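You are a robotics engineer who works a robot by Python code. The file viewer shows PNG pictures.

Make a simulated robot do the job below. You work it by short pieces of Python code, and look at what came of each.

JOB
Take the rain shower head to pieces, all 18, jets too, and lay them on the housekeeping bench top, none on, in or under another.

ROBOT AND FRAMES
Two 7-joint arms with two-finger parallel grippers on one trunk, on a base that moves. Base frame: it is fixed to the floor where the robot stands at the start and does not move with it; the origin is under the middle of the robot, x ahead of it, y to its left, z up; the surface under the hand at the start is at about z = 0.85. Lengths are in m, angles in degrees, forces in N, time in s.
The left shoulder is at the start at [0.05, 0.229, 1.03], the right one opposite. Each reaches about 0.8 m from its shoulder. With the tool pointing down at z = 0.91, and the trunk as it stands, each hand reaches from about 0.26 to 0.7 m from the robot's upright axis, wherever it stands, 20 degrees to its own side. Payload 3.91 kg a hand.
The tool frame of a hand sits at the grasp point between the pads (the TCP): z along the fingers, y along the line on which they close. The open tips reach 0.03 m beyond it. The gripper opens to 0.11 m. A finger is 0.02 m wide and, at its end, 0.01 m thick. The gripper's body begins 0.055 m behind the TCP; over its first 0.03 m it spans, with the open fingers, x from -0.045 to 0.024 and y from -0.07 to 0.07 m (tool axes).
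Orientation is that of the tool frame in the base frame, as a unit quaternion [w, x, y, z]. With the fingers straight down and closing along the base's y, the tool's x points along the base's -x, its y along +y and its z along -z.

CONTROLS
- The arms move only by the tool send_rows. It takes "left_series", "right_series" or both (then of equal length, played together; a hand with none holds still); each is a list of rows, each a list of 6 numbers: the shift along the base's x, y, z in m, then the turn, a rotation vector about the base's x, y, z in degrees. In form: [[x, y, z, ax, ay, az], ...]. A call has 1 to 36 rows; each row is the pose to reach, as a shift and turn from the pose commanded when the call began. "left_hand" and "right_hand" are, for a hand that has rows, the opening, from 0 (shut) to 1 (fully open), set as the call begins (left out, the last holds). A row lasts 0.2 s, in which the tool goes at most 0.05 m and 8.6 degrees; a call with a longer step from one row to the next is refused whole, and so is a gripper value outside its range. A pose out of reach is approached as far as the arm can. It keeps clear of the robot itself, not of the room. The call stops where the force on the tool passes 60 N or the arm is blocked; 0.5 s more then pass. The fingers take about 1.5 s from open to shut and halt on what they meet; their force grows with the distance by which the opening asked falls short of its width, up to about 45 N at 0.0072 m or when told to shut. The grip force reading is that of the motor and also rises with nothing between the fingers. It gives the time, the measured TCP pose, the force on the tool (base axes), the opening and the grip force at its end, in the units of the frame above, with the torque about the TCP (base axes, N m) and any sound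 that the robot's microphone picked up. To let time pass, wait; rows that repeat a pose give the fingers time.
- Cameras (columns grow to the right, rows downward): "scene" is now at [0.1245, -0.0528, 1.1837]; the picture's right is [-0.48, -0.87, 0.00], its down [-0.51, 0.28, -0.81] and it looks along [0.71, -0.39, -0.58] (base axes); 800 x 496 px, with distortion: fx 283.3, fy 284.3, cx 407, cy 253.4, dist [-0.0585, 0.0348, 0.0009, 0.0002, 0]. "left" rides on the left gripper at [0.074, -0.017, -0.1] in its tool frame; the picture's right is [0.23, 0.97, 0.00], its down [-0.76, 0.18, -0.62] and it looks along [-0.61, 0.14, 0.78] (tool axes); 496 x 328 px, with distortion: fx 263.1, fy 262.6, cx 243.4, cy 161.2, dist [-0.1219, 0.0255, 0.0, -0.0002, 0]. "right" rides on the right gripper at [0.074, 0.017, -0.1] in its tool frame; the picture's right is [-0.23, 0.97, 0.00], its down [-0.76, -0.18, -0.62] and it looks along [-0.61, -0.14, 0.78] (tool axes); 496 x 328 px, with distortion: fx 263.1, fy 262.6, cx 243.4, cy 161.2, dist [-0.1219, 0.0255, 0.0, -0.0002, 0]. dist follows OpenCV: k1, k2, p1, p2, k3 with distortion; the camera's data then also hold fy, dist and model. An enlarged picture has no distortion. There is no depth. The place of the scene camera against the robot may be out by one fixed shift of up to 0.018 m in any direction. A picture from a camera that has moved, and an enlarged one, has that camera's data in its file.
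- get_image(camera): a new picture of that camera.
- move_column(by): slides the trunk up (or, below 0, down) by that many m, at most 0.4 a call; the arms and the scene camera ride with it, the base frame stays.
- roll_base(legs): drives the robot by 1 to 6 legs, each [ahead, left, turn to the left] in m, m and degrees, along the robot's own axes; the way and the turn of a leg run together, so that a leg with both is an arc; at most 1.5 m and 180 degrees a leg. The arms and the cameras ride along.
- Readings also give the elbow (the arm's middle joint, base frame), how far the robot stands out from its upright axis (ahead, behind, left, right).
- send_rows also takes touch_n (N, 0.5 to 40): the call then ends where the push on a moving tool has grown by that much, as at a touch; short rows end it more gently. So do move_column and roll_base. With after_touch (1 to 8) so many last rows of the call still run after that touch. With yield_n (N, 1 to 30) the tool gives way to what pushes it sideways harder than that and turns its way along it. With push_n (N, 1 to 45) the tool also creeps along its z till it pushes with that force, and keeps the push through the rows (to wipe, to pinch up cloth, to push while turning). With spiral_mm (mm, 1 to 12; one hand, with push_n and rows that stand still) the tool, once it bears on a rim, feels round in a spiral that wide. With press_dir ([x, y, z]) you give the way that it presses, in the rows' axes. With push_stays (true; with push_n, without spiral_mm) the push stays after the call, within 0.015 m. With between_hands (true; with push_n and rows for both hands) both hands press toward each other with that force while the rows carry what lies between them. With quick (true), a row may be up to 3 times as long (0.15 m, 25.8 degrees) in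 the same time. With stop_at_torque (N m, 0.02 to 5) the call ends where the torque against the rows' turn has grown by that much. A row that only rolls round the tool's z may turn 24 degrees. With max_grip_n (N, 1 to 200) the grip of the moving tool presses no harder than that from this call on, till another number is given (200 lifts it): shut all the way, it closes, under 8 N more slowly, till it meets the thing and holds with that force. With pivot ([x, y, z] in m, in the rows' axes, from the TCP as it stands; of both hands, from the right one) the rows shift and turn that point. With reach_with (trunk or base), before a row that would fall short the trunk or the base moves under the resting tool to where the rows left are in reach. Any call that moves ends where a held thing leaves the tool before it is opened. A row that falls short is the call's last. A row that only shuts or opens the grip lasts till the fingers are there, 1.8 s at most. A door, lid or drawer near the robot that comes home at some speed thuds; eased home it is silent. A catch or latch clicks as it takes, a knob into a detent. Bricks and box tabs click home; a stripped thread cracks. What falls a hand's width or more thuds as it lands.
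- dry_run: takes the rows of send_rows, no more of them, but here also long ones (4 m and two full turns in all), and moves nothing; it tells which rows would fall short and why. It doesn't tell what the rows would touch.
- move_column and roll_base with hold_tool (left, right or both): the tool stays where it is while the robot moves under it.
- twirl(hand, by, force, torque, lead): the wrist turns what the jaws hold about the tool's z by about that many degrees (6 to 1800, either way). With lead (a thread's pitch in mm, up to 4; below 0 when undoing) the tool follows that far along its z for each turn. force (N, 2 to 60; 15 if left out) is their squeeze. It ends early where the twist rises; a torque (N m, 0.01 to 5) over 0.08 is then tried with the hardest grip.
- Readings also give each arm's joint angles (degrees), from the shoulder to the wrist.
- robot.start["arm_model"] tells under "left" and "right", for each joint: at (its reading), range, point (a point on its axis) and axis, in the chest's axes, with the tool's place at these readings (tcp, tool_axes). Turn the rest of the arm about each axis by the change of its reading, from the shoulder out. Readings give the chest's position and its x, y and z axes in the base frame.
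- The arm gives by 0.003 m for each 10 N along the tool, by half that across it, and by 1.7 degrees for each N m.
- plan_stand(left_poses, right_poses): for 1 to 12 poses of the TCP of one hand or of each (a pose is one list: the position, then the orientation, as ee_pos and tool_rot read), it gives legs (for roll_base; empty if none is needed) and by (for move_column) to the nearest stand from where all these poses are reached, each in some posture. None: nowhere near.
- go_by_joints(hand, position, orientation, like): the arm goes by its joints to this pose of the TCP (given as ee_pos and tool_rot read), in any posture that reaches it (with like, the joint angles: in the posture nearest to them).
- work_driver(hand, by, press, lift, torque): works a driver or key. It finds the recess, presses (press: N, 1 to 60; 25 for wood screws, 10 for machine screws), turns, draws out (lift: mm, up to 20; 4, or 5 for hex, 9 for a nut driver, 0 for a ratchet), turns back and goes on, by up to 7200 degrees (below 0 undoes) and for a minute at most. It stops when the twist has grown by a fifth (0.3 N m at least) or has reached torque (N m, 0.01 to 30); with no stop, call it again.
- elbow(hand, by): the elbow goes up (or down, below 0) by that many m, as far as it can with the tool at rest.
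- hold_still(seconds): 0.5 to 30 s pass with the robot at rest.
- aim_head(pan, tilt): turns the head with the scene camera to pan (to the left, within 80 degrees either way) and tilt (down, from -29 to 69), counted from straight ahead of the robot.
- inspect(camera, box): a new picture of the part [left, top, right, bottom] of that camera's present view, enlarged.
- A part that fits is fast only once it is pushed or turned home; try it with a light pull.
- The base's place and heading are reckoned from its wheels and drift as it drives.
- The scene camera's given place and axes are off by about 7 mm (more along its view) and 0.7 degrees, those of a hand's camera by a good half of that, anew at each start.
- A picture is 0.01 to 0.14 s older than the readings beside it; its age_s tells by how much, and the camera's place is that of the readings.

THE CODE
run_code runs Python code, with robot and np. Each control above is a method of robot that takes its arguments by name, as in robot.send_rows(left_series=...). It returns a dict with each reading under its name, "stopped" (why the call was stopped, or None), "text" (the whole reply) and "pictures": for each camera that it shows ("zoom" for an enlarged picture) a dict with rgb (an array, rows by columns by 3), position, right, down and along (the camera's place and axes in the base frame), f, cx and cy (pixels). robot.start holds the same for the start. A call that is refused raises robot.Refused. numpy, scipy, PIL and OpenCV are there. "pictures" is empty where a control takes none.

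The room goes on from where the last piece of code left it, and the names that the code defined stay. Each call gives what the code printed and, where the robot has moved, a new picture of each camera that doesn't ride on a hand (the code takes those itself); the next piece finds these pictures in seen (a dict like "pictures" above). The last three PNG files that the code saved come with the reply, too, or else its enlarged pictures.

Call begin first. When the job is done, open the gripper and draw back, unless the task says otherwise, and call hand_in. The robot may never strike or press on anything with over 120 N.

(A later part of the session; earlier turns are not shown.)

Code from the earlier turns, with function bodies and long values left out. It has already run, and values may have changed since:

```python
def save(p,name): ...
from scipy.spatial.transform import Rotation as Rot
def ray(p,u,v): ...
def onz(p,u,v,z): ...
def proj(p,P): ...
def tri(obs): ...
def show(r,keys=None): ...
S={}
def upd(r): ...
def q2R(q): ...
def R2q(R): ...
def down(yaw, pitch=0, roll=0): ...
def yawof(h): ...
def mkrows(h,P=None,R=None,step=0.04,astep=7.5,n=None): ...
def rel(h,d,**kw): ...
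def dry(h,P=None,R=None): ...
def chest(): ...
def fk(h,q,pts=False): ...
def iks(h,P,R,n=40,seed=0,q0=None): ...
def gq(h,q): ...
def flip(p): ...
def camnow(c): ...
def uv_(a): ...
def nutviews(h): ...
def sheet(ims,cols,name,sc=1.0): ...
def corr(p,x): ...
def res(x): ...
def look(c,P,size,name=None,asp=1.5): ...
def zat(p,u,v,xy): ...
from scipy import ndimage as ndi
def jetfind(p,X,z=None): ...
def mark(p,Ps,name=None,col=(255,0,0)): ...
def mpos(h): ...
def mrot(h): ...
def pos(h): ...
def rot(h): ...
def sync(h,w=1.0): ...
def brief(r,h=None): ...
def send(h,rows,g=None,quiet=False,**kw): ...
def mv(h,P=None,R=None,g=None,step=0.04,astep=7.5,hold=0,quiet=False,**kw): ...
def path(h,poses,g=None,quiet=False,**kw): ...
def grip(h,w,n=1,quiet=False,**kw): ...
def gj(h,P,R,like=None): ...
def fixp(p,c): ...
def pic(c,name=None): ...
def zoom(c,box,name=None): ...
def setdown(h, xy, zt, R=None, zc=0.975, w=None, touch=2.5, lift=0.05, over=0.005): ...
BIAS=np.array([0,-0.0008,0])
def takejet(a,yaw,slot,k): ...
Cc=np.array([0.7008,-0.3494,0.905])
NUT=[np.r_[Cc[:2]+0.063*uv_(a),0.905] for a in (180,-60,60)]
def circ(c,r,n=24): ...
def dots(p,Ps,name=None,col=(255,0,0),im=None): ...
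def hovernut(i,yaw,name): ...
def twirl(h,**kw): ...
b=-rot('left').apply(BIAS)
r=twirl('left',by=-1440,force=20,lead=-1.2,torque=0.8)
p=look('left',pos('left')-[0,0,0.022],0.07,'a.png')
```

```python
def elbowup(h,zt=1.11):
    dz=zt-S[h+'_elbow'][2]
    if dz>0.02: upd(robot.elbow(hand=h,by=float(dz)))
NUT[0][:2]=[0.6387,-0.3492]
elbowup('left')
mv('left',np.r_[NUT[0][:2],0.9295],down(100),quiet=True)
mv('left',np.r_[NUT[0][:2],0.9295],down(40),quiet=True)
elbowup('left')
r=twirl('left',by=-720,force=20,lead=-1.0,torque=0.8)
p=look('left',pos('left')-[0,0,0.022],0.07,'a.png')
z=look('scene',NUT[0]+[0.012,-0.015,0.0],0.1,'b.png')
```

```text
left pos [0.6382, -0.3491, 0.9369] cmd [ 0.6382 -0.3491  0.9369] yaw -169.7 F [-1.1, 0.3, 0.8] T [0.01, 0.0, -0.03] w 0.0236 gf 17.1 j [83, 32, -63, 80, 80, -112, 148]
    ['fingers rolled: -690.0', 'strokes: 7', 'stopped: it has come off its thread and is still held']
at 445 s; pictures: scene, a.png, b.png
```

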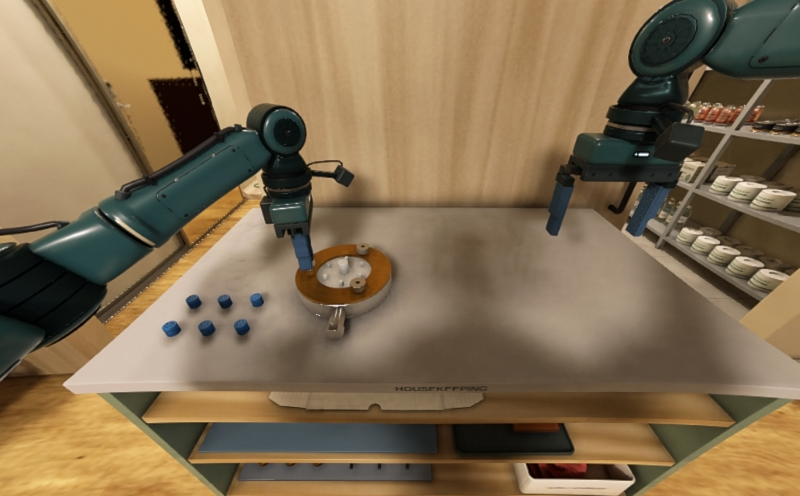

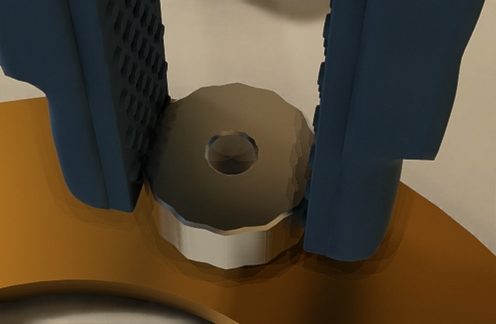

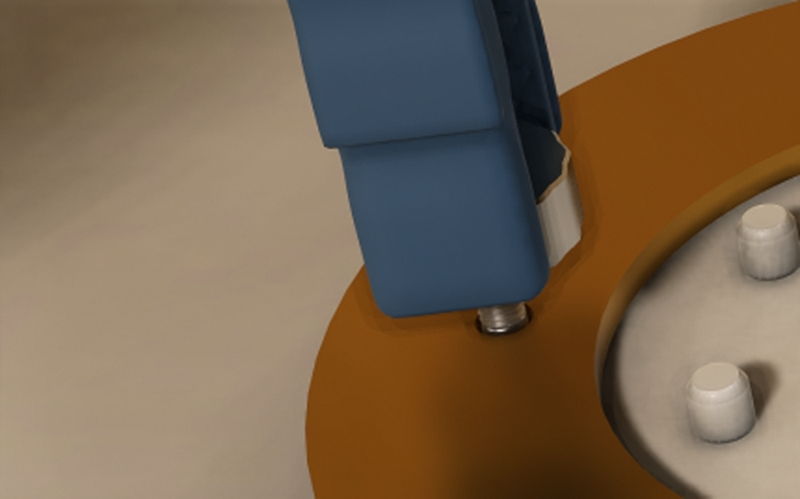

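```python
r=rel('left',[0,0,0.012],step=0.002,touch_n=6)
elbowup('left')
NS=[(0.44,-0.325),(0.50,-0.325),(0.56,-0.325)]
if not r['stopped']:
    setdown('left',NS[0],0.8855,down(87),over=0.004)
    p=look('left',np.r_[NS[0],0.86],0.1,'a.png')
    z=look('scene',Cc+[0.012,-0.015,-0.02],0.2,'b.png')
```

```text
left pos [0.6397, -0.3481, 0.9479] cmd [ 0.6383 -0.349   0.9488] yaw -169.8 F [0.2, -0.3, 0.2] T [-0.01, 0.03, 0.0] w 0.0231 gf 43.2 j [93, 34, -76, 79, 90, -106, 149]
left pos [0.4401, -0.3261, 0.8882] cmd [ 0.4401 -0.325   0.8882] yaw 86.9 F [-0.8, 0.2, -0.1] T [-0.01, 0.0, 0.01] w 0.0231 gf 42.6 j [96, 52, -94, 70, 93, -93, 17]
    ["stopped in row 7 (left hand): the force on the tool changed by as much as was asked; the commanded pose now lies on the row's line, as far along as the tool got"]
at 458 s; pictures: scene, a.png, b.png
```

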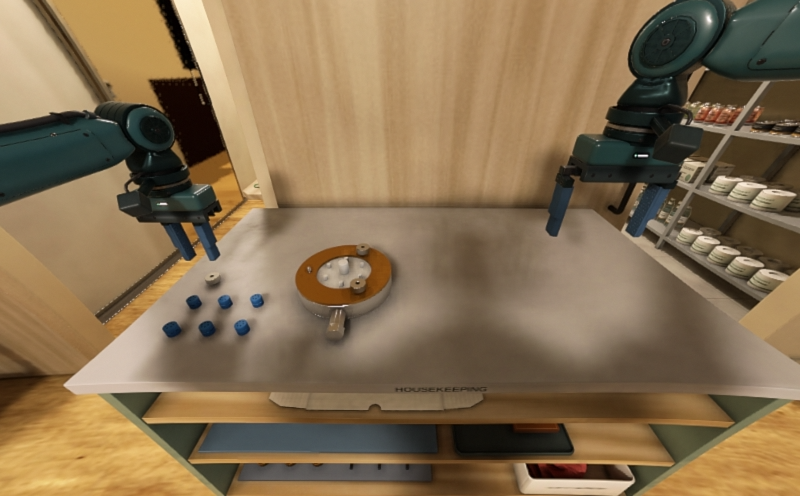

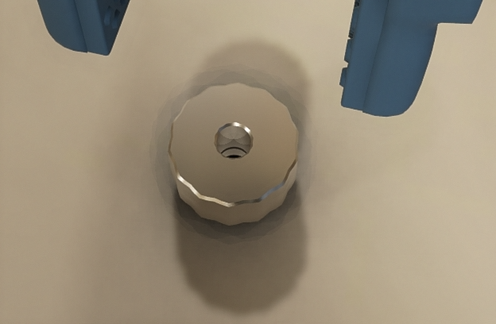

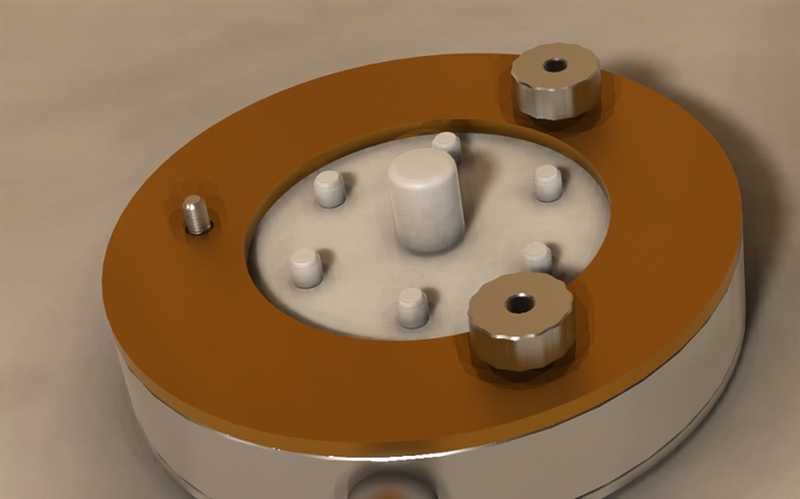

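```python
p=hovernut(1,60,'a.png')
```

```text
left pos [0.731, -0.4051, 0.9448] cmd [ 0.7322 -0.4041  0.945 ] yaw 60.0 F [0.2, -0.9, 0.4] T [0.0, 0.01, 0.03] w 0.036 gf 0.0 j [101, 27, -89, 90, 100, -96, 36]
at 462 s; pictures: scene, a.png
```

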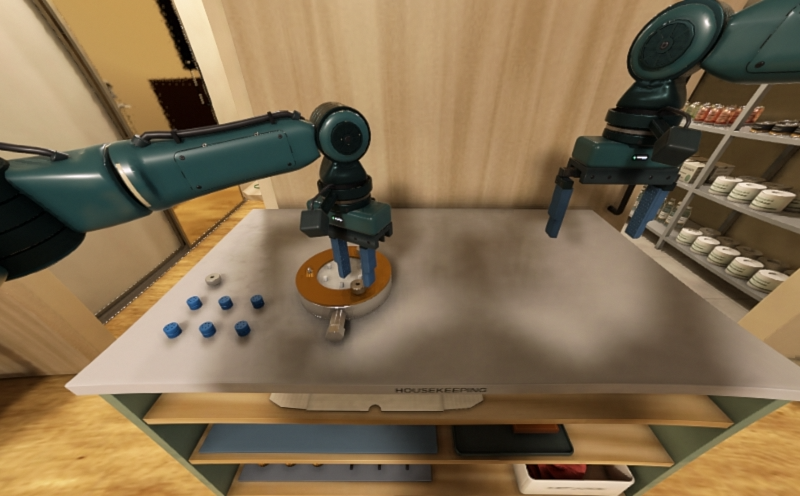

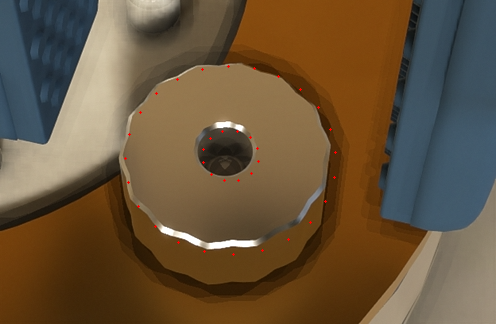

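```python
def undo(i,uv):
    h='left'
    X=onz(p,*uv,0.9055)+rot(h).apply(BIAS); print(X-NUT[i]); NUT[i][:2]=X[:2]
    r=mv(h,np.r_[NUT[i][:2],0.925],step=0.003,touch_n=3)
    if r['stopped']: return False
    tot=0
    for k in range(5):
        elbowup(h)
        r=twirl(h,by=-720,force=22,lead=-1.0,torque=0.8); tot+=r['fingers rolled']
        if r['stopped']: return 'come off' in r['text']
        if S[h+'_width']<0.028: return False
        y=yawof(h)%360
        if 120<y<260: mv(h,np.r_[NUT[i][:2],pos(h)[2]],down(100),quiet=True)
        mv(h,np.r_[NUT[i][:2],0.925-tot/360*0.001],down(60),quiet=True)
    return False
ok=undo(1,(225,150)); print(ok)
pp=look('left',pos('left')-[0,0,0.022],0.07,'a.png')
```

```text
[-0.0005  0.0006  0.0005]
left pos [0.7317, -0.4027, 0.925] cmd [ 0.7318 -0.4033  0.925 ] yaw 60.0 F [0.4, -0.2, 0.1] T [0.0, 0.01, -0.02] w 0.036 gf 0.0 j [99, 28, -89, 91, 98, -94, 36]
left pos [0.7322, -0.4045, 0.9274] cmd [ 0.7322 -0.4045  0.9274] yaw 60.3 F [-0.3, 0.2, 0.2] T [0.02, 0.01, 0.0] w 0.0382 gf 0.1 j [84, 24, -66, 90, 84, -111, 37]
    ['fingers rolled: -720.0', 'strokes: 6']
left pos [0.7316, -0.4045, 0.9296] cmd [ 0.7316 -0.4045  0.9296] yaw 59.5 F [0.2, -0.4, 0.2] T [-0.02, -0.02, -0.02] w 0.0376 gf 0.0 j [84, 23, -64, 90, 84, -113, 36]
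    ['fingers rolled: -720.0', 'strokes: 6']
left pos [0.7326, -0.4027, 0.9345] cmd [ 0.7326 -0.4027  0.9345] yaw -164.1 F [0.2, -0.4, -1.0] T [0.0, 0.02, 0.02] w 0.0242 gf 45.0 j [99, 26, -84, 89, 98, -100, 172]
    ['fingers rolled: -320.0', 'strokes: 5', 'stopped: it has come off its thread and is still held']
True
at 613 s; pictures: scene, a.png
```

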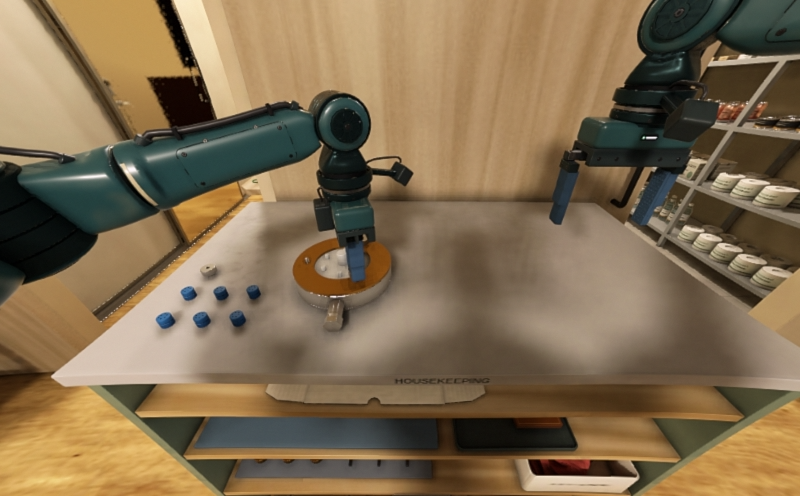

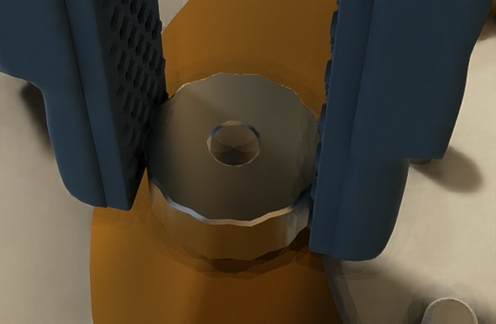

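```python
r=rel('left',[0,0,0.012],step=0.002,touch_n=6)
if not r['stopped']:
    elbowup('left')
    r=setdown('left',NS[1],0.8860,down(87),over=0.005)
    if not r['stopped'] and S['left_width']>0.03:
        p=hovernut(2,60,'a.png')
```

```text
left pos [0.7338, -0.4024, 0.9466] cmd [ 0.7327 -0.4027  0.9465] yaw -164.1 F [-0.7, 0.4, -0.6] T [0.02, 0.02, 0.0] w 0.0242 gf 45.2 j [103, 26, -87, 88, 101, -99, 172]
left pos [0.4986, -0.3256, 0.8868] cmd [ 0.5    -0.325   0.8868] yaw 87.6 F [0.3, -0.1, -0.1] T [-0.03, 0.03, 0.03] w 0.0242 gf 45.1 j [97, 48, -92, 74, 93, -95, 26]
    ["stopped in row 9 (left hand): the force on the tool changed by as much as was asked; the commanded pose now lies on the row's line, as far along as the tool got"]
left pos [0.7327, -0.2931, 0.9462] cmd [ 0.7323 -0.2947  0.9451] yaw 60.4 F [0.5, -0.3, 0.1] T [0.0, -0.03, -0.03] w 0.0365 gf 0.1 j [101, 12, -87, 51, 95, -100, 13]
at 630 s; pictures: scene, a.png
```

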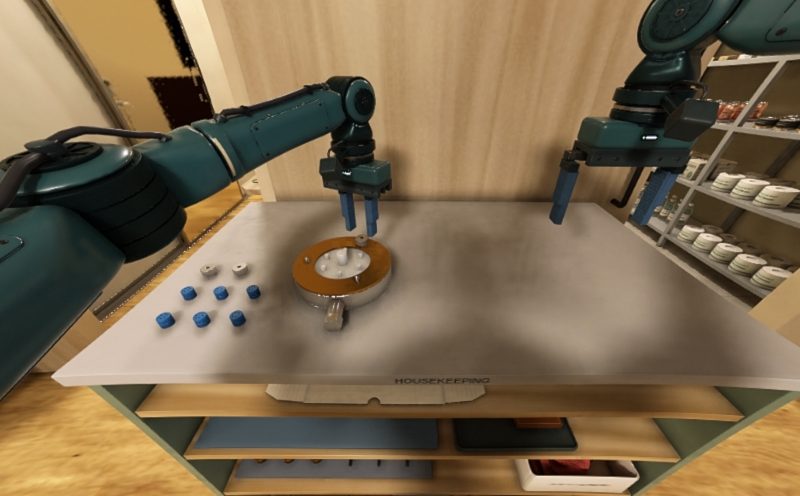

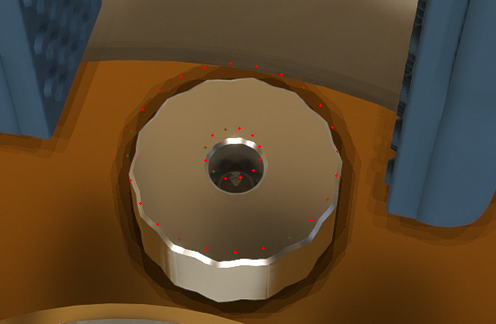

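```python
ok=undo(2,(235,161)); print(ok)
pp=look('left',pos('left')-[0,0,0.022],0.07,'a.png')
```

```text
[-0.0001 -0.0014  0.0005]
left pos [0.7321, -0.2962, 0.9241] cmd [ 0.7322 -0.2963  0.9249] yaw 60.4 F [0.1, 0.4, -0.2] T [0.0, 0.0, 0.01] w 0.0365 gf 0.1 j [98, 13, -88, 54, 95, -98, 14]
left pos [0.7311, -0.2967, 0.9274] cmd [ 0.7311 -0.2967  0.9274] yaw 60.0 F [-1.1, 0.5, -0.6] T [0.01, -0.06, -0.02] w 0.0385 gf 0.1 j [86, 10, -59, 55, 68, -111, 12]
    ['fingers rolled: -720.0', 'strokes: 6']
left pos [0.7317, -0.296, 0.9264] cmd [ 0.7317 -0.296   0.9264] yaw 59.6 F [0.1, -0.9, 0.0] T [-0.03, -0.02, -0.03] w 0.0377 gf 0.1 j [86, 10, -59, 54, 69, -111, 11]
    ['fingers rolled: -720.0', 'strokes: 6']
left pos [0.7323, -0.2959, 0.9358] cmd [ 0.7323 -0.2959  0.9358] yaw -149.4 F [-0.4, -0.3, -0.2] T [-0.03, -0.01, -0.02] w 0.0236 gf 20.6 j [99, 13, -85, 53, 93, -101, 164]
    ['fingers rolled: -330.0', 'strokes: 3', 'stopped: it has come off its thread and is still held']
True
at 773 s; pictures: scene, a.png
```

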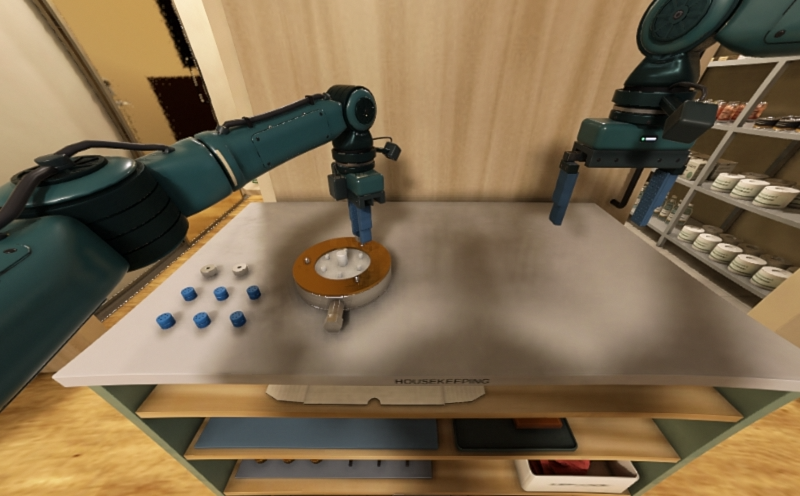

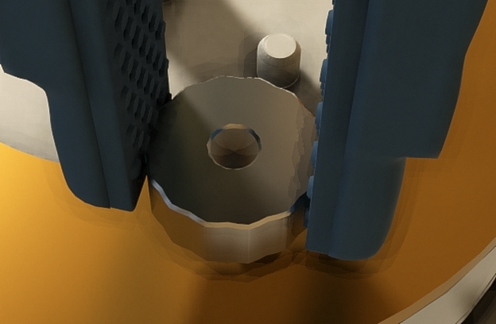

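```python
r=rel('left',[0,0,0.012],step=0.002,touch_n=6)
if not r['stopped']:
    elbowup('left')
    r=setdown('left',NS[2],0.8865,down(87),over=0.006)
    if not r['stopped'] and S['left_width']>0.03:
        mv('left',np.r_[Cc[:2]+[0,0.03],1.02],down(87),g=1.0,hold=6,max_grip_n=200)
        T1=look('left',np.r_[Cc[:2],0.89],0.27,'a.png')
        mv('left',np.r_[Cc[:2]+[0.03,-0.09],0.93],down(110,38),hold=3)
        V1=look('left',np.r_[Cc[:2]+[0.015,-0.06],0.885],0.1,'b.png')
        V2=look('left',np.r_[Cc[:2]+[-0.015,0.03],0.885],0.12,'c.png')
```

```text
left pos [0.7324, -0.2964, 0.9482] cmd [ 0.7323 -0.2959  0.9478] yaw -149.4 F [0.2, -0.1, -0.2] T [0.0, 0.01, 0.0] w 0.0233 gf 43.2 j [100, 12, -85, 52, 93, -102, 164]
left pos [0.5583, -0.3243, 0.8907] cmd [ 0.5599 -0.325   0.8907] yaw 86.9 F [0.5, 0.3, 0.5] T [0.02, 0.04, -0.04] w 0.0233 gf 43.5 j [101, 42, -98, 76, 98, -92, 33]
    ["stopped in row 5 (left hand): the force on the tool changed by as much as was asked; the commanded pose now lies on the row's line, as far along as the tool got"]
left pos [0.7023, -0.3201, 1.0175] cmd [ 0.7009 -0.3195  1.0197] yaw 86.9 F [-0.1, 0.4, 0.9] T [0.0, 0.01, -0.01] w 0.1096 gf 0.0 j [111, 18, -93, 57, 105, -104, 40]
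left pos [0.7312, -0.4374, 0.9302] cmd [ 0.7308 -0.4392  0.93  ] yaw 109.9 F [0.2, -1.0, 0.3] T [0.0, -0.01, 0.01] w 0.1096 gf 0.1 j [115, 25, -104, 119, 74, -93, 115]
at 790 s; pictures: scene, a.png, b.png, c.png
```

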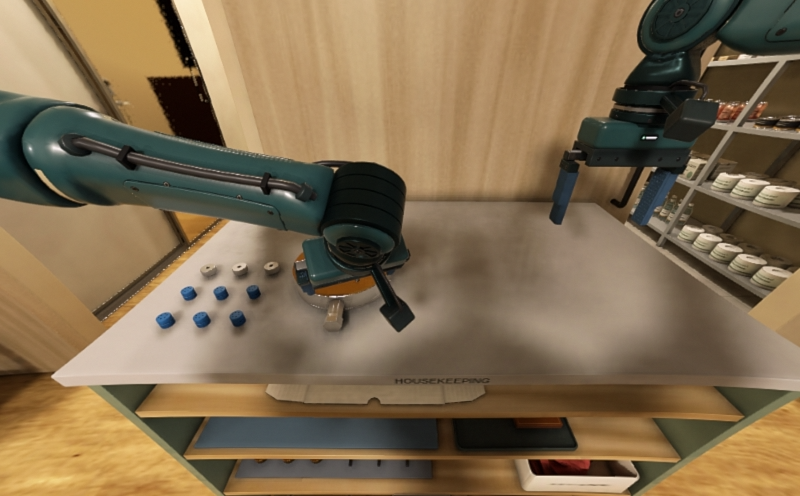

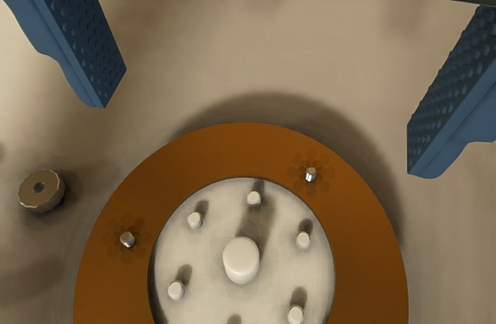

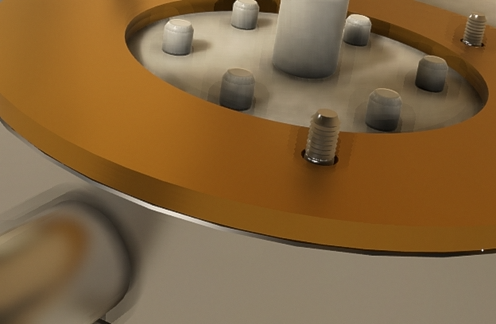

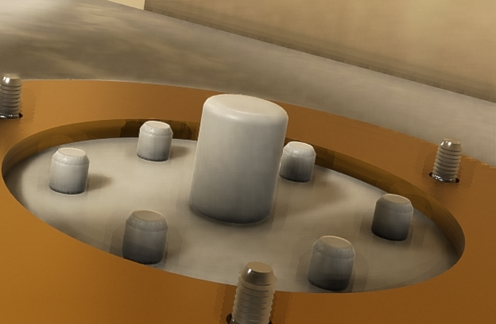

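```python
print('ring top',zat(V1,320,159,NUT[1][:2]),zat(V2,444,177,NUT[2][:2]),'stud top',zat(V1,326,113,NUT[1][:2]))
o=V2['position'][:2]; f=(o-Cc[:2])/np.linalg.norm(o-Cc[:2])
print('plate',zat(V2,228,223,Cc[:2]+0.009*f),'knob top',zat(V2,246,103,Cc[:2]))
def fitc(P):
    P=np.array(P)[:,:2]; A_=np.c_[2*P,np.ones(len(P))]; s=np.linalg.lstsq(A_,(P**2).sum(1),rcond=None)[0]
    R=np.sqrt(s[2]+s[0]**2+s[1]**2); return s[:2],R,np.abs(np.linalg.norm(P-s[:2],axis=1)-R).max()
im=T1['rgb'].astype(float); m=(im[...,0]>2.5*im[...,2]+10)&(im[...,0]>1.5*im[...,1]); m=ndi.binary_closing(ndi.binary_opening(m,iterations=2),iterations=2)
e=m&~ndi.binary_erosion(m); vs,us=np.nonzero(e); k=vs<315
P=np.array([onz(T1,u,v,0.890) for u,v in zip(us[k],vs[k])]); d=np.linalg.norm(P[:,:2]-Cc[:2],axis=1)
print(fitc(P[(d>0.076)&(d<0.088)]),fitc(P[(d>0.043)&(d<0.051)]))
mv('left',np.r_[Cc[:2]+[0.0,-0.09],1.0],down(90,10),quiet=True)
mv('left',[0.50,-0.40,1.03],down(87),quiet=True)
dry('right',np.r_[Cc[:2]+[0.064,0],0.916],down(90))
dry('right',[1.264,-0.40,0.88],down(90))
```

```text
ring top (np.float64(0.887757577765724), np.float64(0.0012604027682005176)) (np.float64(0.8884415245016618), np.float64(0.0011336676822068482)) stud top (np.float64(0.8978897181574841), np.float64(0.001700187626829072))
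plate (np.float64(0.8838922487551649), np.float64(0.0013649500293977637)) knob top (np.float64(0.9079359835031514), np.float64(0.0018955901520395972))
(array([ 0.6991, -0.3503]), np.float64(0.08596892566572947), np.float64(0.0006914503883353601)) (array([ 0.699 , -0.3512]), np.float64(0.05004300954994646), np.float64(0.0008123575063013339))
every row is in reach
every row is in reach
at 793 s; pictures: scene
```

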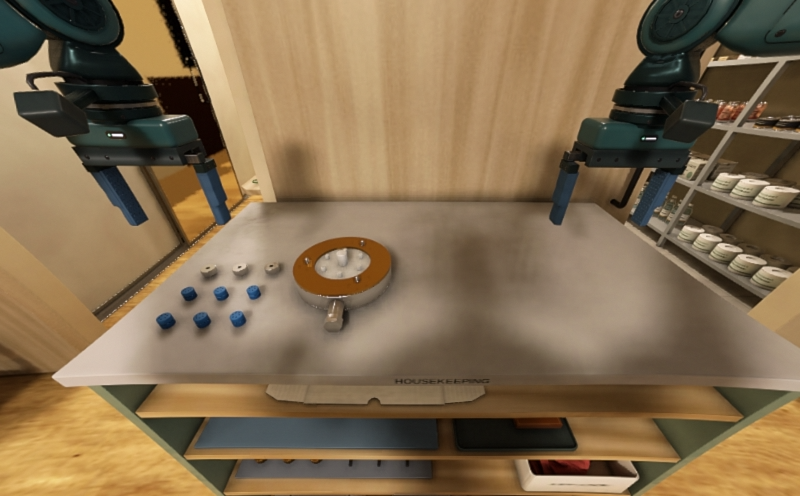

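```python
Cc=np.array([0.7003,-0.3500,0.905])
upd(robot.hold_still(seconds=0.5)); sync('right',0.5)
G=np.r_[Cc[:2]+[0.068,0],0.0]
mv('right',G+[0,0,0.98],down(90),g=0.045/0.11,quiet=True)
mv('right',G+[0,0,0.93],down(90),step=0.01,hold=3)
p=look('right',G+[0,0,0.889],0.12)
dots(p,circ(np.r_[Cc[:2],0.889],0.086,90)+circ(np.r_[Cc[:2],0.889],0.05,60)+[pos('right')+rot('right').apply([sx*0.01,sy*0.0225,0.03]) for sx in(-1,1) for sy in(-1,1)],'a.png')
z=look('scene',G+[0.012,-0.015,0.89],0.12,'b.png')
```

```text
right pos [0.7682, -0.35, 0.9292] cmd [ 0.7683 -0.35    0.9299] yaw 89.8 F [0.3, 0.4, 1.0] T [0.03, 0.02, -0.01] w 0.0452 gf 0.2 j [110, -9, -111, 47, 121, -88, 49]
at 797 s; pictures: scene, a.png, b.png
```

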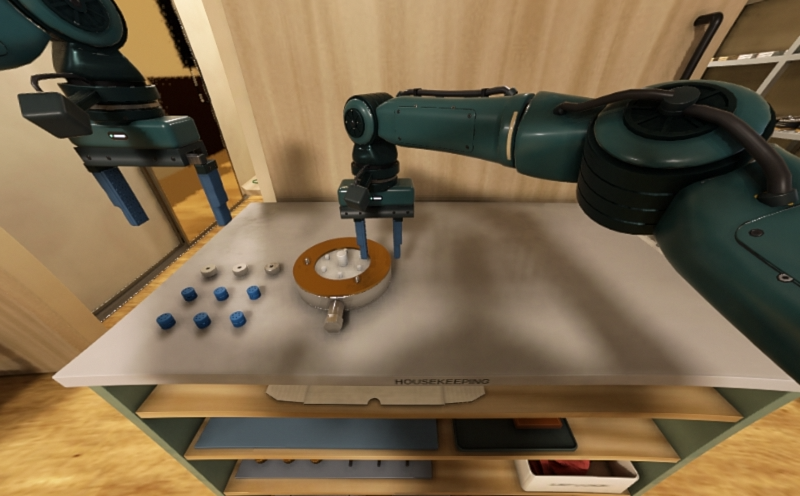

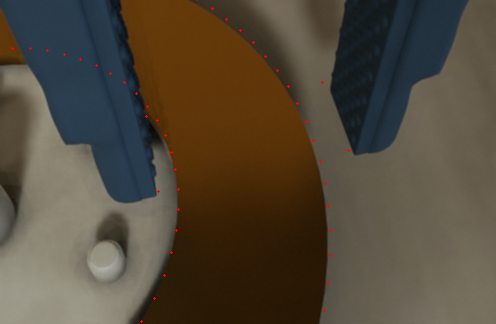

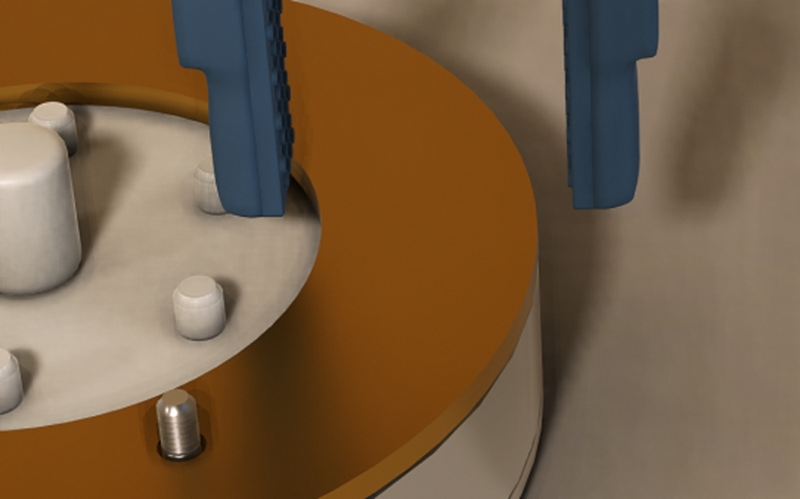

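```python
mv('right',G+[0,0,0.921],step=0.005,hold=1,quiet=True)
r=mv('right',G+[0,0,0.910],step=0.0008,touch_n=2.5)
zt=pos('right')[2]
print(fk('right',S['right_joint angles'])[0])
z=look('scene',G+[0.012,-0.015,0.89],0.12,'b.png')
```

```text
right pos [0.7701, -0.351, 0.9132] cmd [ 0.7683 -0.35    0.9132] yaw 89.8 F [-0.3, 0.5, 0.3] T [-0.03, 0.01, 0.0] w 0.0452 gf 0.0 j [110, -9, -113, 48, 122, -85, 49]
    ["stopped in row 12 (right hand): the force on the tool changed by as much as was asked; the commanded pose now lies on the row's line, as far along as the tool got"]
[ 0.7691 -0.3492  0.9146]
at 801 s; pictures: scene, b.png
```

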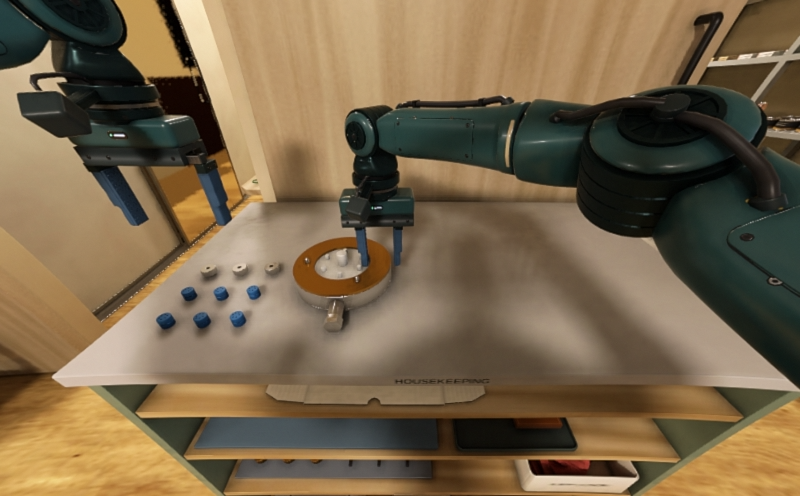

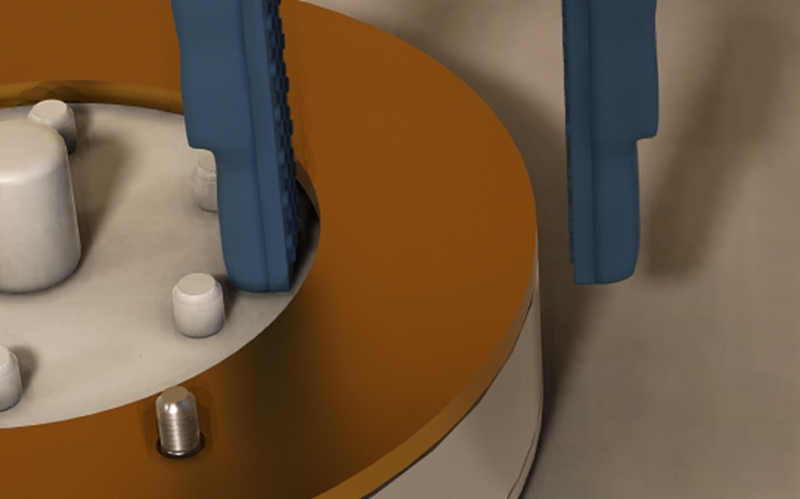

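```python
rel('right',[0,0,0.0011],hold=1,quiet=True)
r=grip('right',0.0,n=3,max_grip_n=200)
r=rel('right',[0,0,0.005],step=0.001,touch_n=12,hold=2)
z=look('scene',Cc+[0.025,-0.015,-0.02],0.24,'b.png')
pl=look('left',Cc+[0,0,-0.02],0.24,'a.png')
```

```text
right pos [0.7669, -0.3492, 0.9158] cmd [ 0.7681 -0.3499  0.9146] yaw 90.0 F [-0.3, -1.1, 1.2] T [-0.15, -0.16, 0.08] w 0.0356 gf 45.2 j [110, -9, -113, 48, 122, -85, 49]
right pos [0.7684, -0.3504, 0.9174] cmd [ 0.7681 -0.3499  0.9196] yaw 89.9 F [-1.2, -0.6, -6.0] T [0.0, -0.35, 0.0] w 0.0356 gf 45.3 j [110, -9, -113, 48, 122, -86, 49]
at 804 s; pictures: scene, b.png, a.png
```

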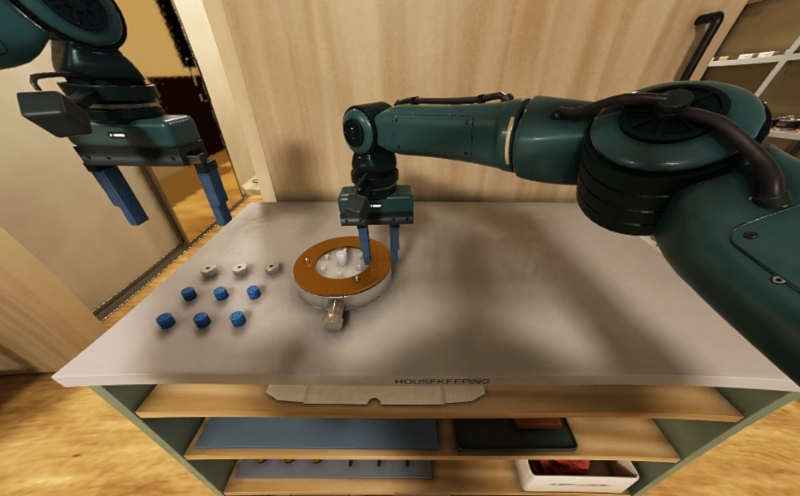

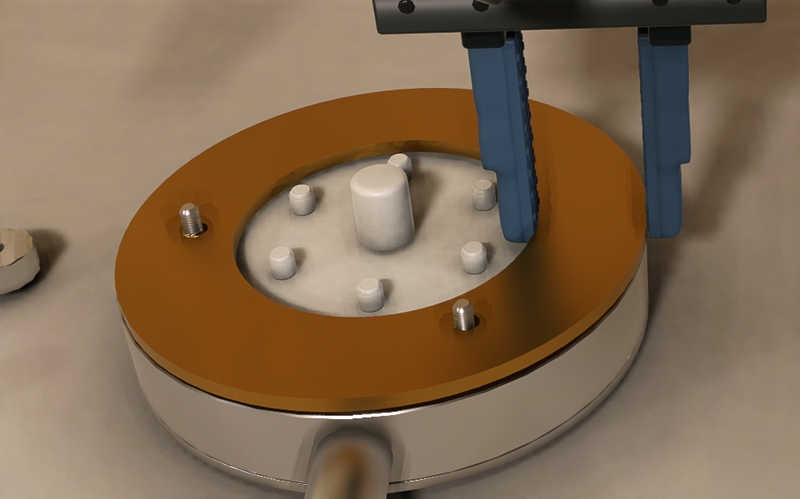

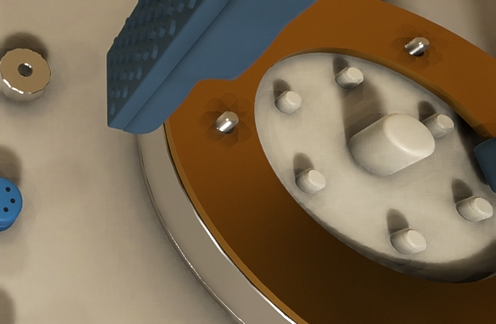

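```python
r=mv('right',pos('right')+[0.0005,0,0.007],Rot.from_euler('y',0.7,degrees=True)*rot('right'),step=0.001,touch_n=8,hold=2)
if not r['stopped']: r=rel('right',[0,0,0.009],step=0.001,touch_n=8,hold=3)
z=look('scene',Cc+[0.025,-0.015,-0.01],0.24,'b.png')
```

```text
right pos [0.7689, -0.3501, 0.9266] cmd [ 0.7686 -0.3499  0.9266] yaw 90.0 F [-0.6, -0.1, -6.9] T [-0.02, -0.39, -0.06] w 0.0356 gf 44.9 j [111, -8, -112, 48, 122, -86, 49]
right pos [0.7697, -0.3495, 0.9329] cmd [ 0.7686 -0.3499  0.9329] yaw 90.0 F [-0.4, -0.4, 0.4] T [-0.01, -0.03, 0.01] w 0.0 gf 30.4 j [111, -8, -111, 48, 122, -86, 49]
    ["stopped in row 8 (right hand): the force on the tool changed by as much as was asked; the commanded pose now lies on the row's line, as far along as the tool got"]
at 809 s; pictures: scene, b.png
```

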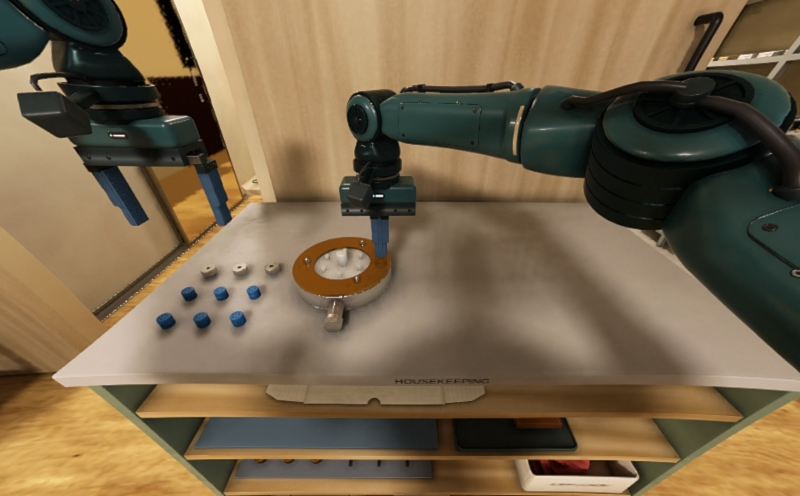

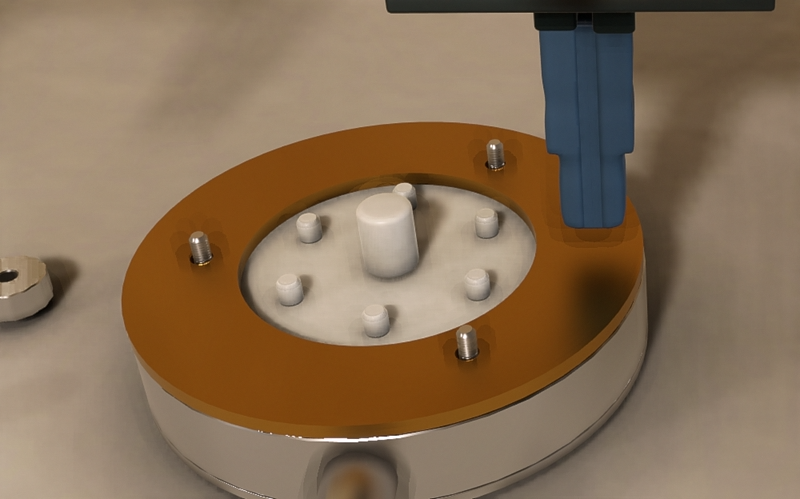

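```python
rel('right',[0,0,0.06],step=0.02,quiet=True)
mv('right',[1.0,-0.40,1.0],down(90),g=0.05/0.11,quiet=True)
mv('left',np.r_[Cc[:2],1.0],down(87),g=0.032/0.11,quiet=True)
mv('left',np.r_[Cc[:2],0.948],down(87),step=0.015,hold=4)
p=look('left',np.r_[Cc[:2],0.90],0.12); b=-rot('left').apply(BIAS)
dots(p,circ(np.r_[Cc[:2],0.908]+b,0.009)+circ(np.r_[Cc[:2],0.889]+b,0.05,60),'a.png')
```

```text
left pos [0.6994, -0.3511, 0.9491] cmd [ 0.7002 -0.3501  0.9481] yaw 87.0 F [-0.7, 0.2, 0.2] T [0.0, 0.0, -0.01] w 0.0319 gf 0.1 j [106, 26, -95, 75, 104, -96, 50]
at 814 s; pictures: scene, a.png
```

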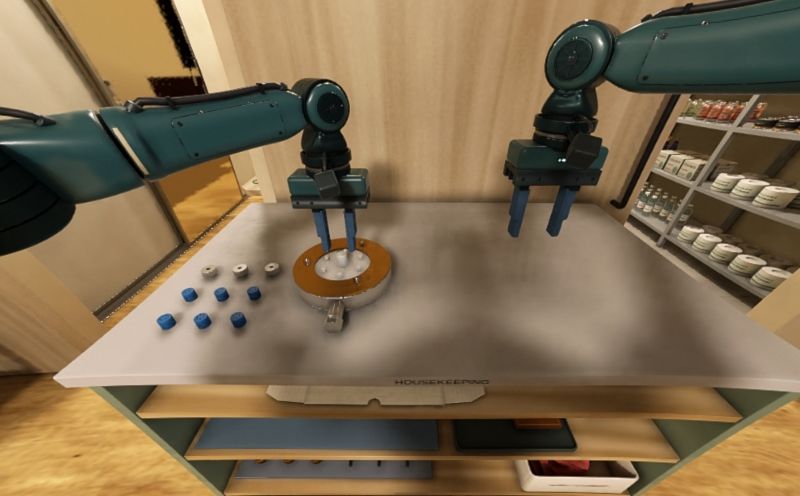

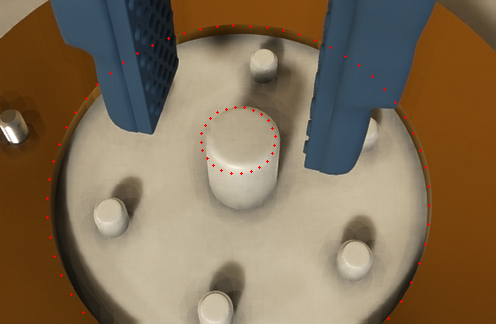

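```python
Cc=np.array([0.7007,-0.3497,0.905])
r=mv('left',np.r_[Cc[:2],0.919],down(87),step=0.003,touch_n=3)
if not r['stopped']:
    grip('left',0.0,n=3,max_grip_n=200)
    r=rel('left',[0,0,0.009],step=0.001,touch_n=14,hold=3)
z=look('scene',Cc+[0.012,-0.015,-0.015],0.24,'b.png')
```

```text
left pos [0.6995, -0.3514, 0.918] cmd [ 0.7006 -0.3499  0.9189] yaw 87.0 F [0.2, 0.3, 0.9] T [0.01, -0.01, 0.01] w 0.0319 gf 0.1 j [103, 26, -95, 78, 102, -93, 51]
left pos [0.6999, -0.3514, 0.918] cmd [ 0.7005 -0.35    0.9188] yaw 87.0 F [0.3, 0.0, -0.3] T [0.03, -0.01, 0.0] w 0.0168 gf 45.0 j [103, 26, -95, 78, 102, -93, 51]
left pos [0.7009, -0.3496, 0.9249] cmd [ 0.7005 -0.35    0.9278] yaw 87.0 F [0.9, -0.1, -6.2] T [-0.04, 0.01, 0.0] w 0.0168 gf 45.2 j [104, 26, -95, 77, 102, -94, 50]
at 821 s; pictures: scene, b.png
```

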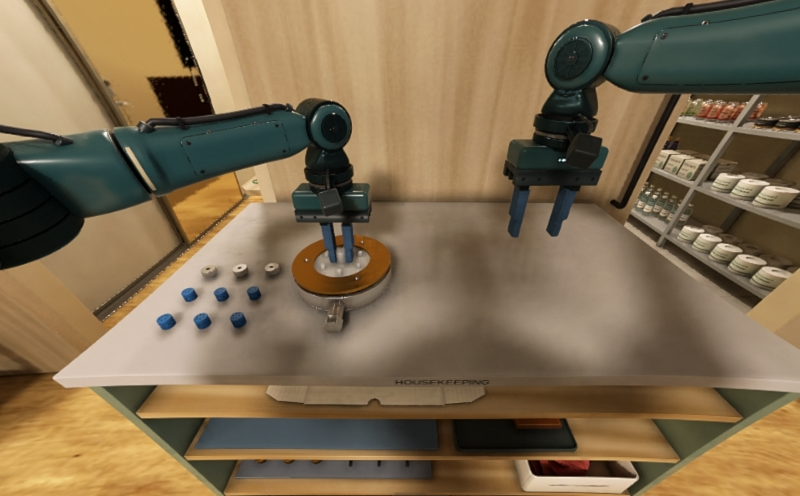

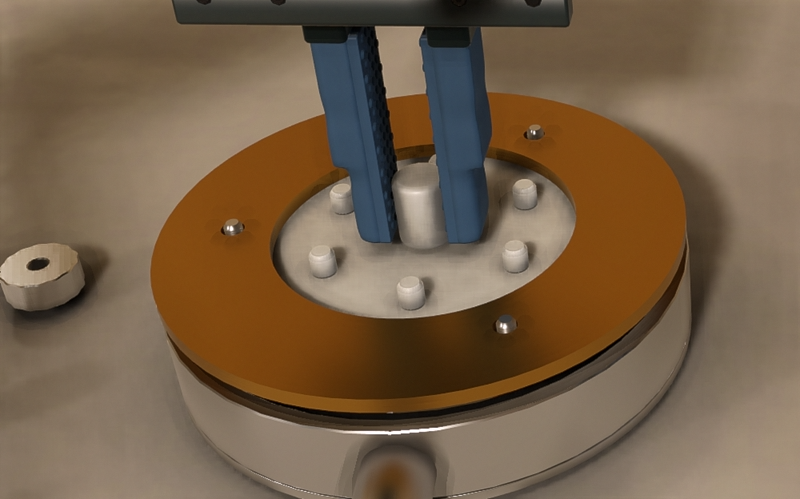

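```python
r=rel('left',[0,0,0.012],step=0.001,touch_n=6,hold=3)
z=look('scene',Cc+[0.012,-0.015,-0.015],0.24,'b.png')
dry('right',[0.90,-0.40,0.915],down(160,45))
```

```text
left pos [0.7005, -0.3504, 0.937] cmd [ 0.7005 -0.35    0.9398] yaw 87.0 F [-0.8, 0.2, -6.6] T [-0.01, 0.01, -0.02] w 0.0168 gf 45.0 j [105, 26, -94, 76, 102, -95, 50]
every row is in reach
at 824 s; pictures: scene, b.png
```

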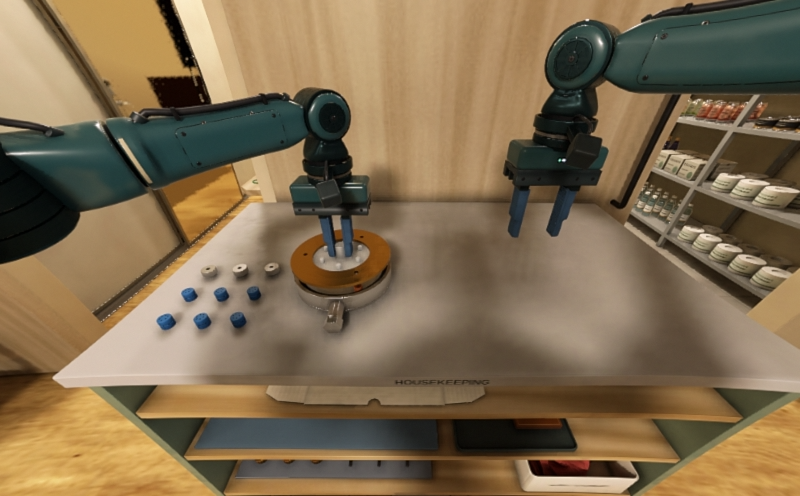

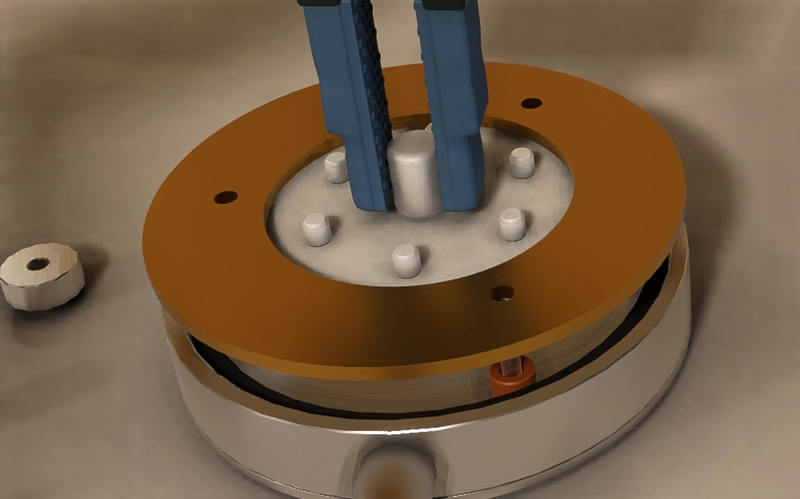

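```python
mv('right',[0.92,-0.41,0.97],down(160,30),g=1.0,quiet=True)
mv('right',[0.87,-0.40,0.915],down(160,48),hold=3)
V1=look('right',Cc+[0,0,-0.01],0.2,'a.png')
V2=look('right',NUT[1]+[0,0,-0.01],0.08,'b.png')
print(V1['position'])
```

```text
right pos [0.8695, -0.4, 0.9165] cmd [ 0.87   -0.4     0.9152] yaw 159.8 F [-0.2, -0.4, 0.2] T [0.0, -0.03, 0.01] w 0.11 gf 0.0 j [98, 44, -96, 105, 109, -41, -18]
[ 0.9803 -0.4587  0.9265]
at 828 s; pictures: scene, a.png, b.png
```

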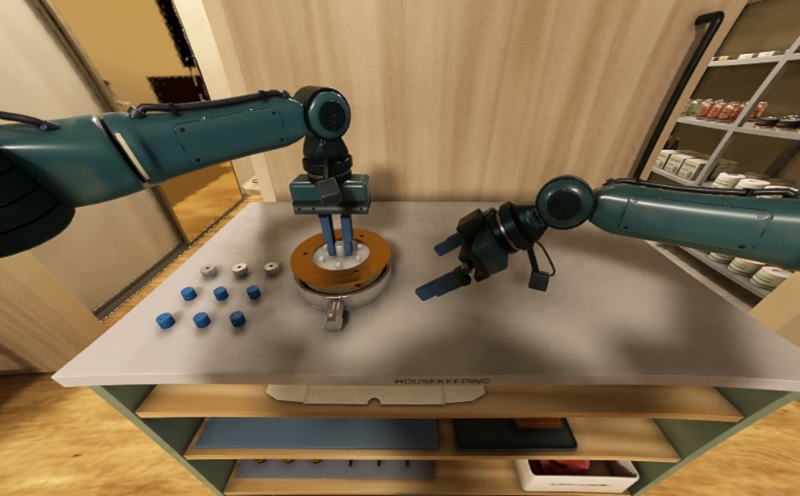

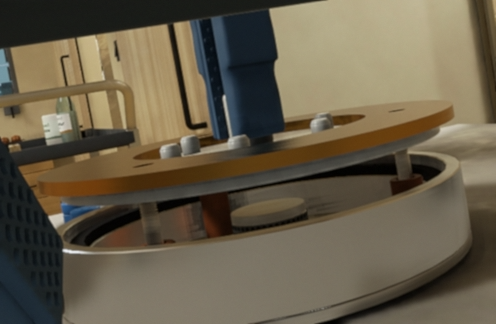

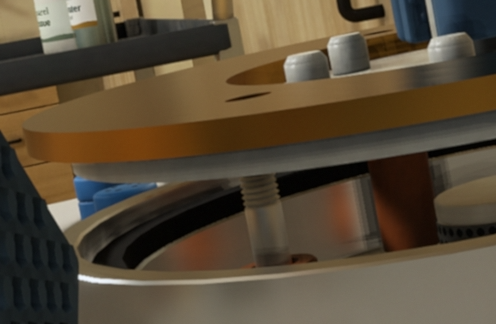

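```python
mv('right',[0.98,-0.42,0.99],down(140,25),quiet=True)
mv('right',[1.17,-0.42,1.02],down(90),quiet=True)
r=rel('left',[0,0,0.012],step=0.0015,touch_n=6)
if not r['stopped']:
    r=rel('left',[0,0,0.012],step=0.004)
    PA=np.array([0.915,-0.42])
    # smooth carry
    P0=pos('left'); P1=np.r_[PA,P0[2]]
    s=(1-np.cos(np.linspace(0,np.pi,17)[1:]))/2
    r=path('left',[(P0+(P1-P0)*k,down(87)) for k in s])
z=look('scene',Cc+[0.012,-0.015,-0.03],0.24,'b.png')
z=look('scene',pos('left')+[0.012,-0.015,-0.03],0.24,'a.png')
```

```text
left pos [0.6993, -0.3496, 0.9498] cmd [ 0.7005 -0.35    0.9518] yaw 87.0 F [-0.3, 0.1, -7.9] T [-0.01, 0.03, 0.02] w 0.0168 gf 44.9 j [107, 26, -95, 76, 104, -96, 50]
left pos [0.7001, -0.3489, 0.9634] cmd [ 0.7005 -0.35    0.9638] yaw 87.0 F [0.2, -0.5, -7.4] T [0.0, -0.01, 0.01] w 0.0168 gf 44.5 j [108, 25, -94, 74, 104, -98, 49]
left pos [0.9149, -0.4195, 0.9633] cmd [ 0.915  -0.42    0.9638] yaw 87.0 F [-0.3, -0.8, -7.8] T [0.01, 0.01, 0.01] w 0.0168 gf 45.0 j [108, -6, -92, 61, 107, -96, 67]
at 838 s; pictures: scene, b.png, a.png
```

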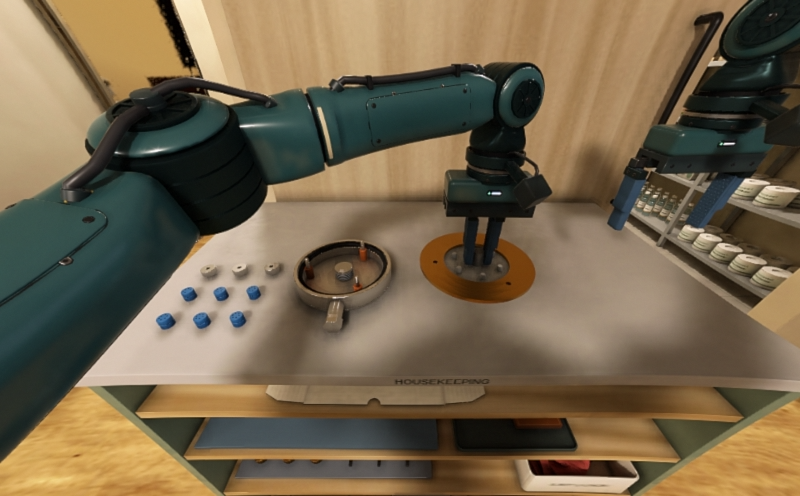

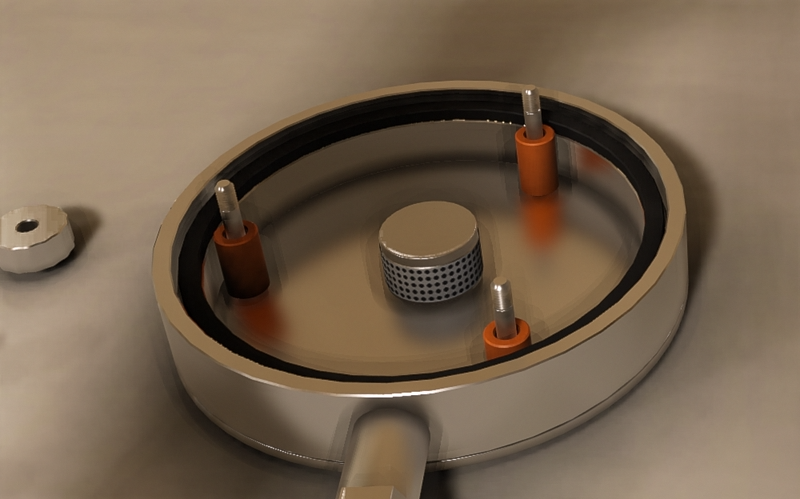

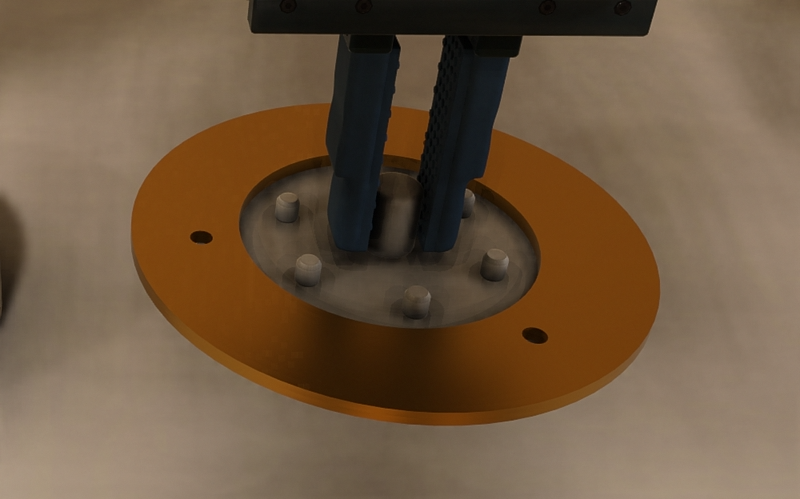

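```python
mv('left',np.r_[PA,0.902],down(87),step=0.006,hold=1,quiet=True)
r=mv('left',np.r_[PA,0.882],down(87),step=0.001,touch_n=7)
z=look('scene',pos('left')+[0.012,-0.015,-0.03],0.24,'a.png')
```

```text
left pos [0.9152, -0.4204, 0.8894] cmd [ 0.915  -0.42    0.8894] yaw 87.0 F [-0.5, -0.1, -4.8] T [-0.24, -0.07, -0.04] w 0.0168 gf 44.9 j [102, -4, -96, 66, 104, -88, 69]
    ["stopped in row 17 (left hand): the force on the tool changed by as much as was asked; the commanded pose now lies on the row's line, as far along as the tool got"]
at 845 s; pictures: scene, a.png
```

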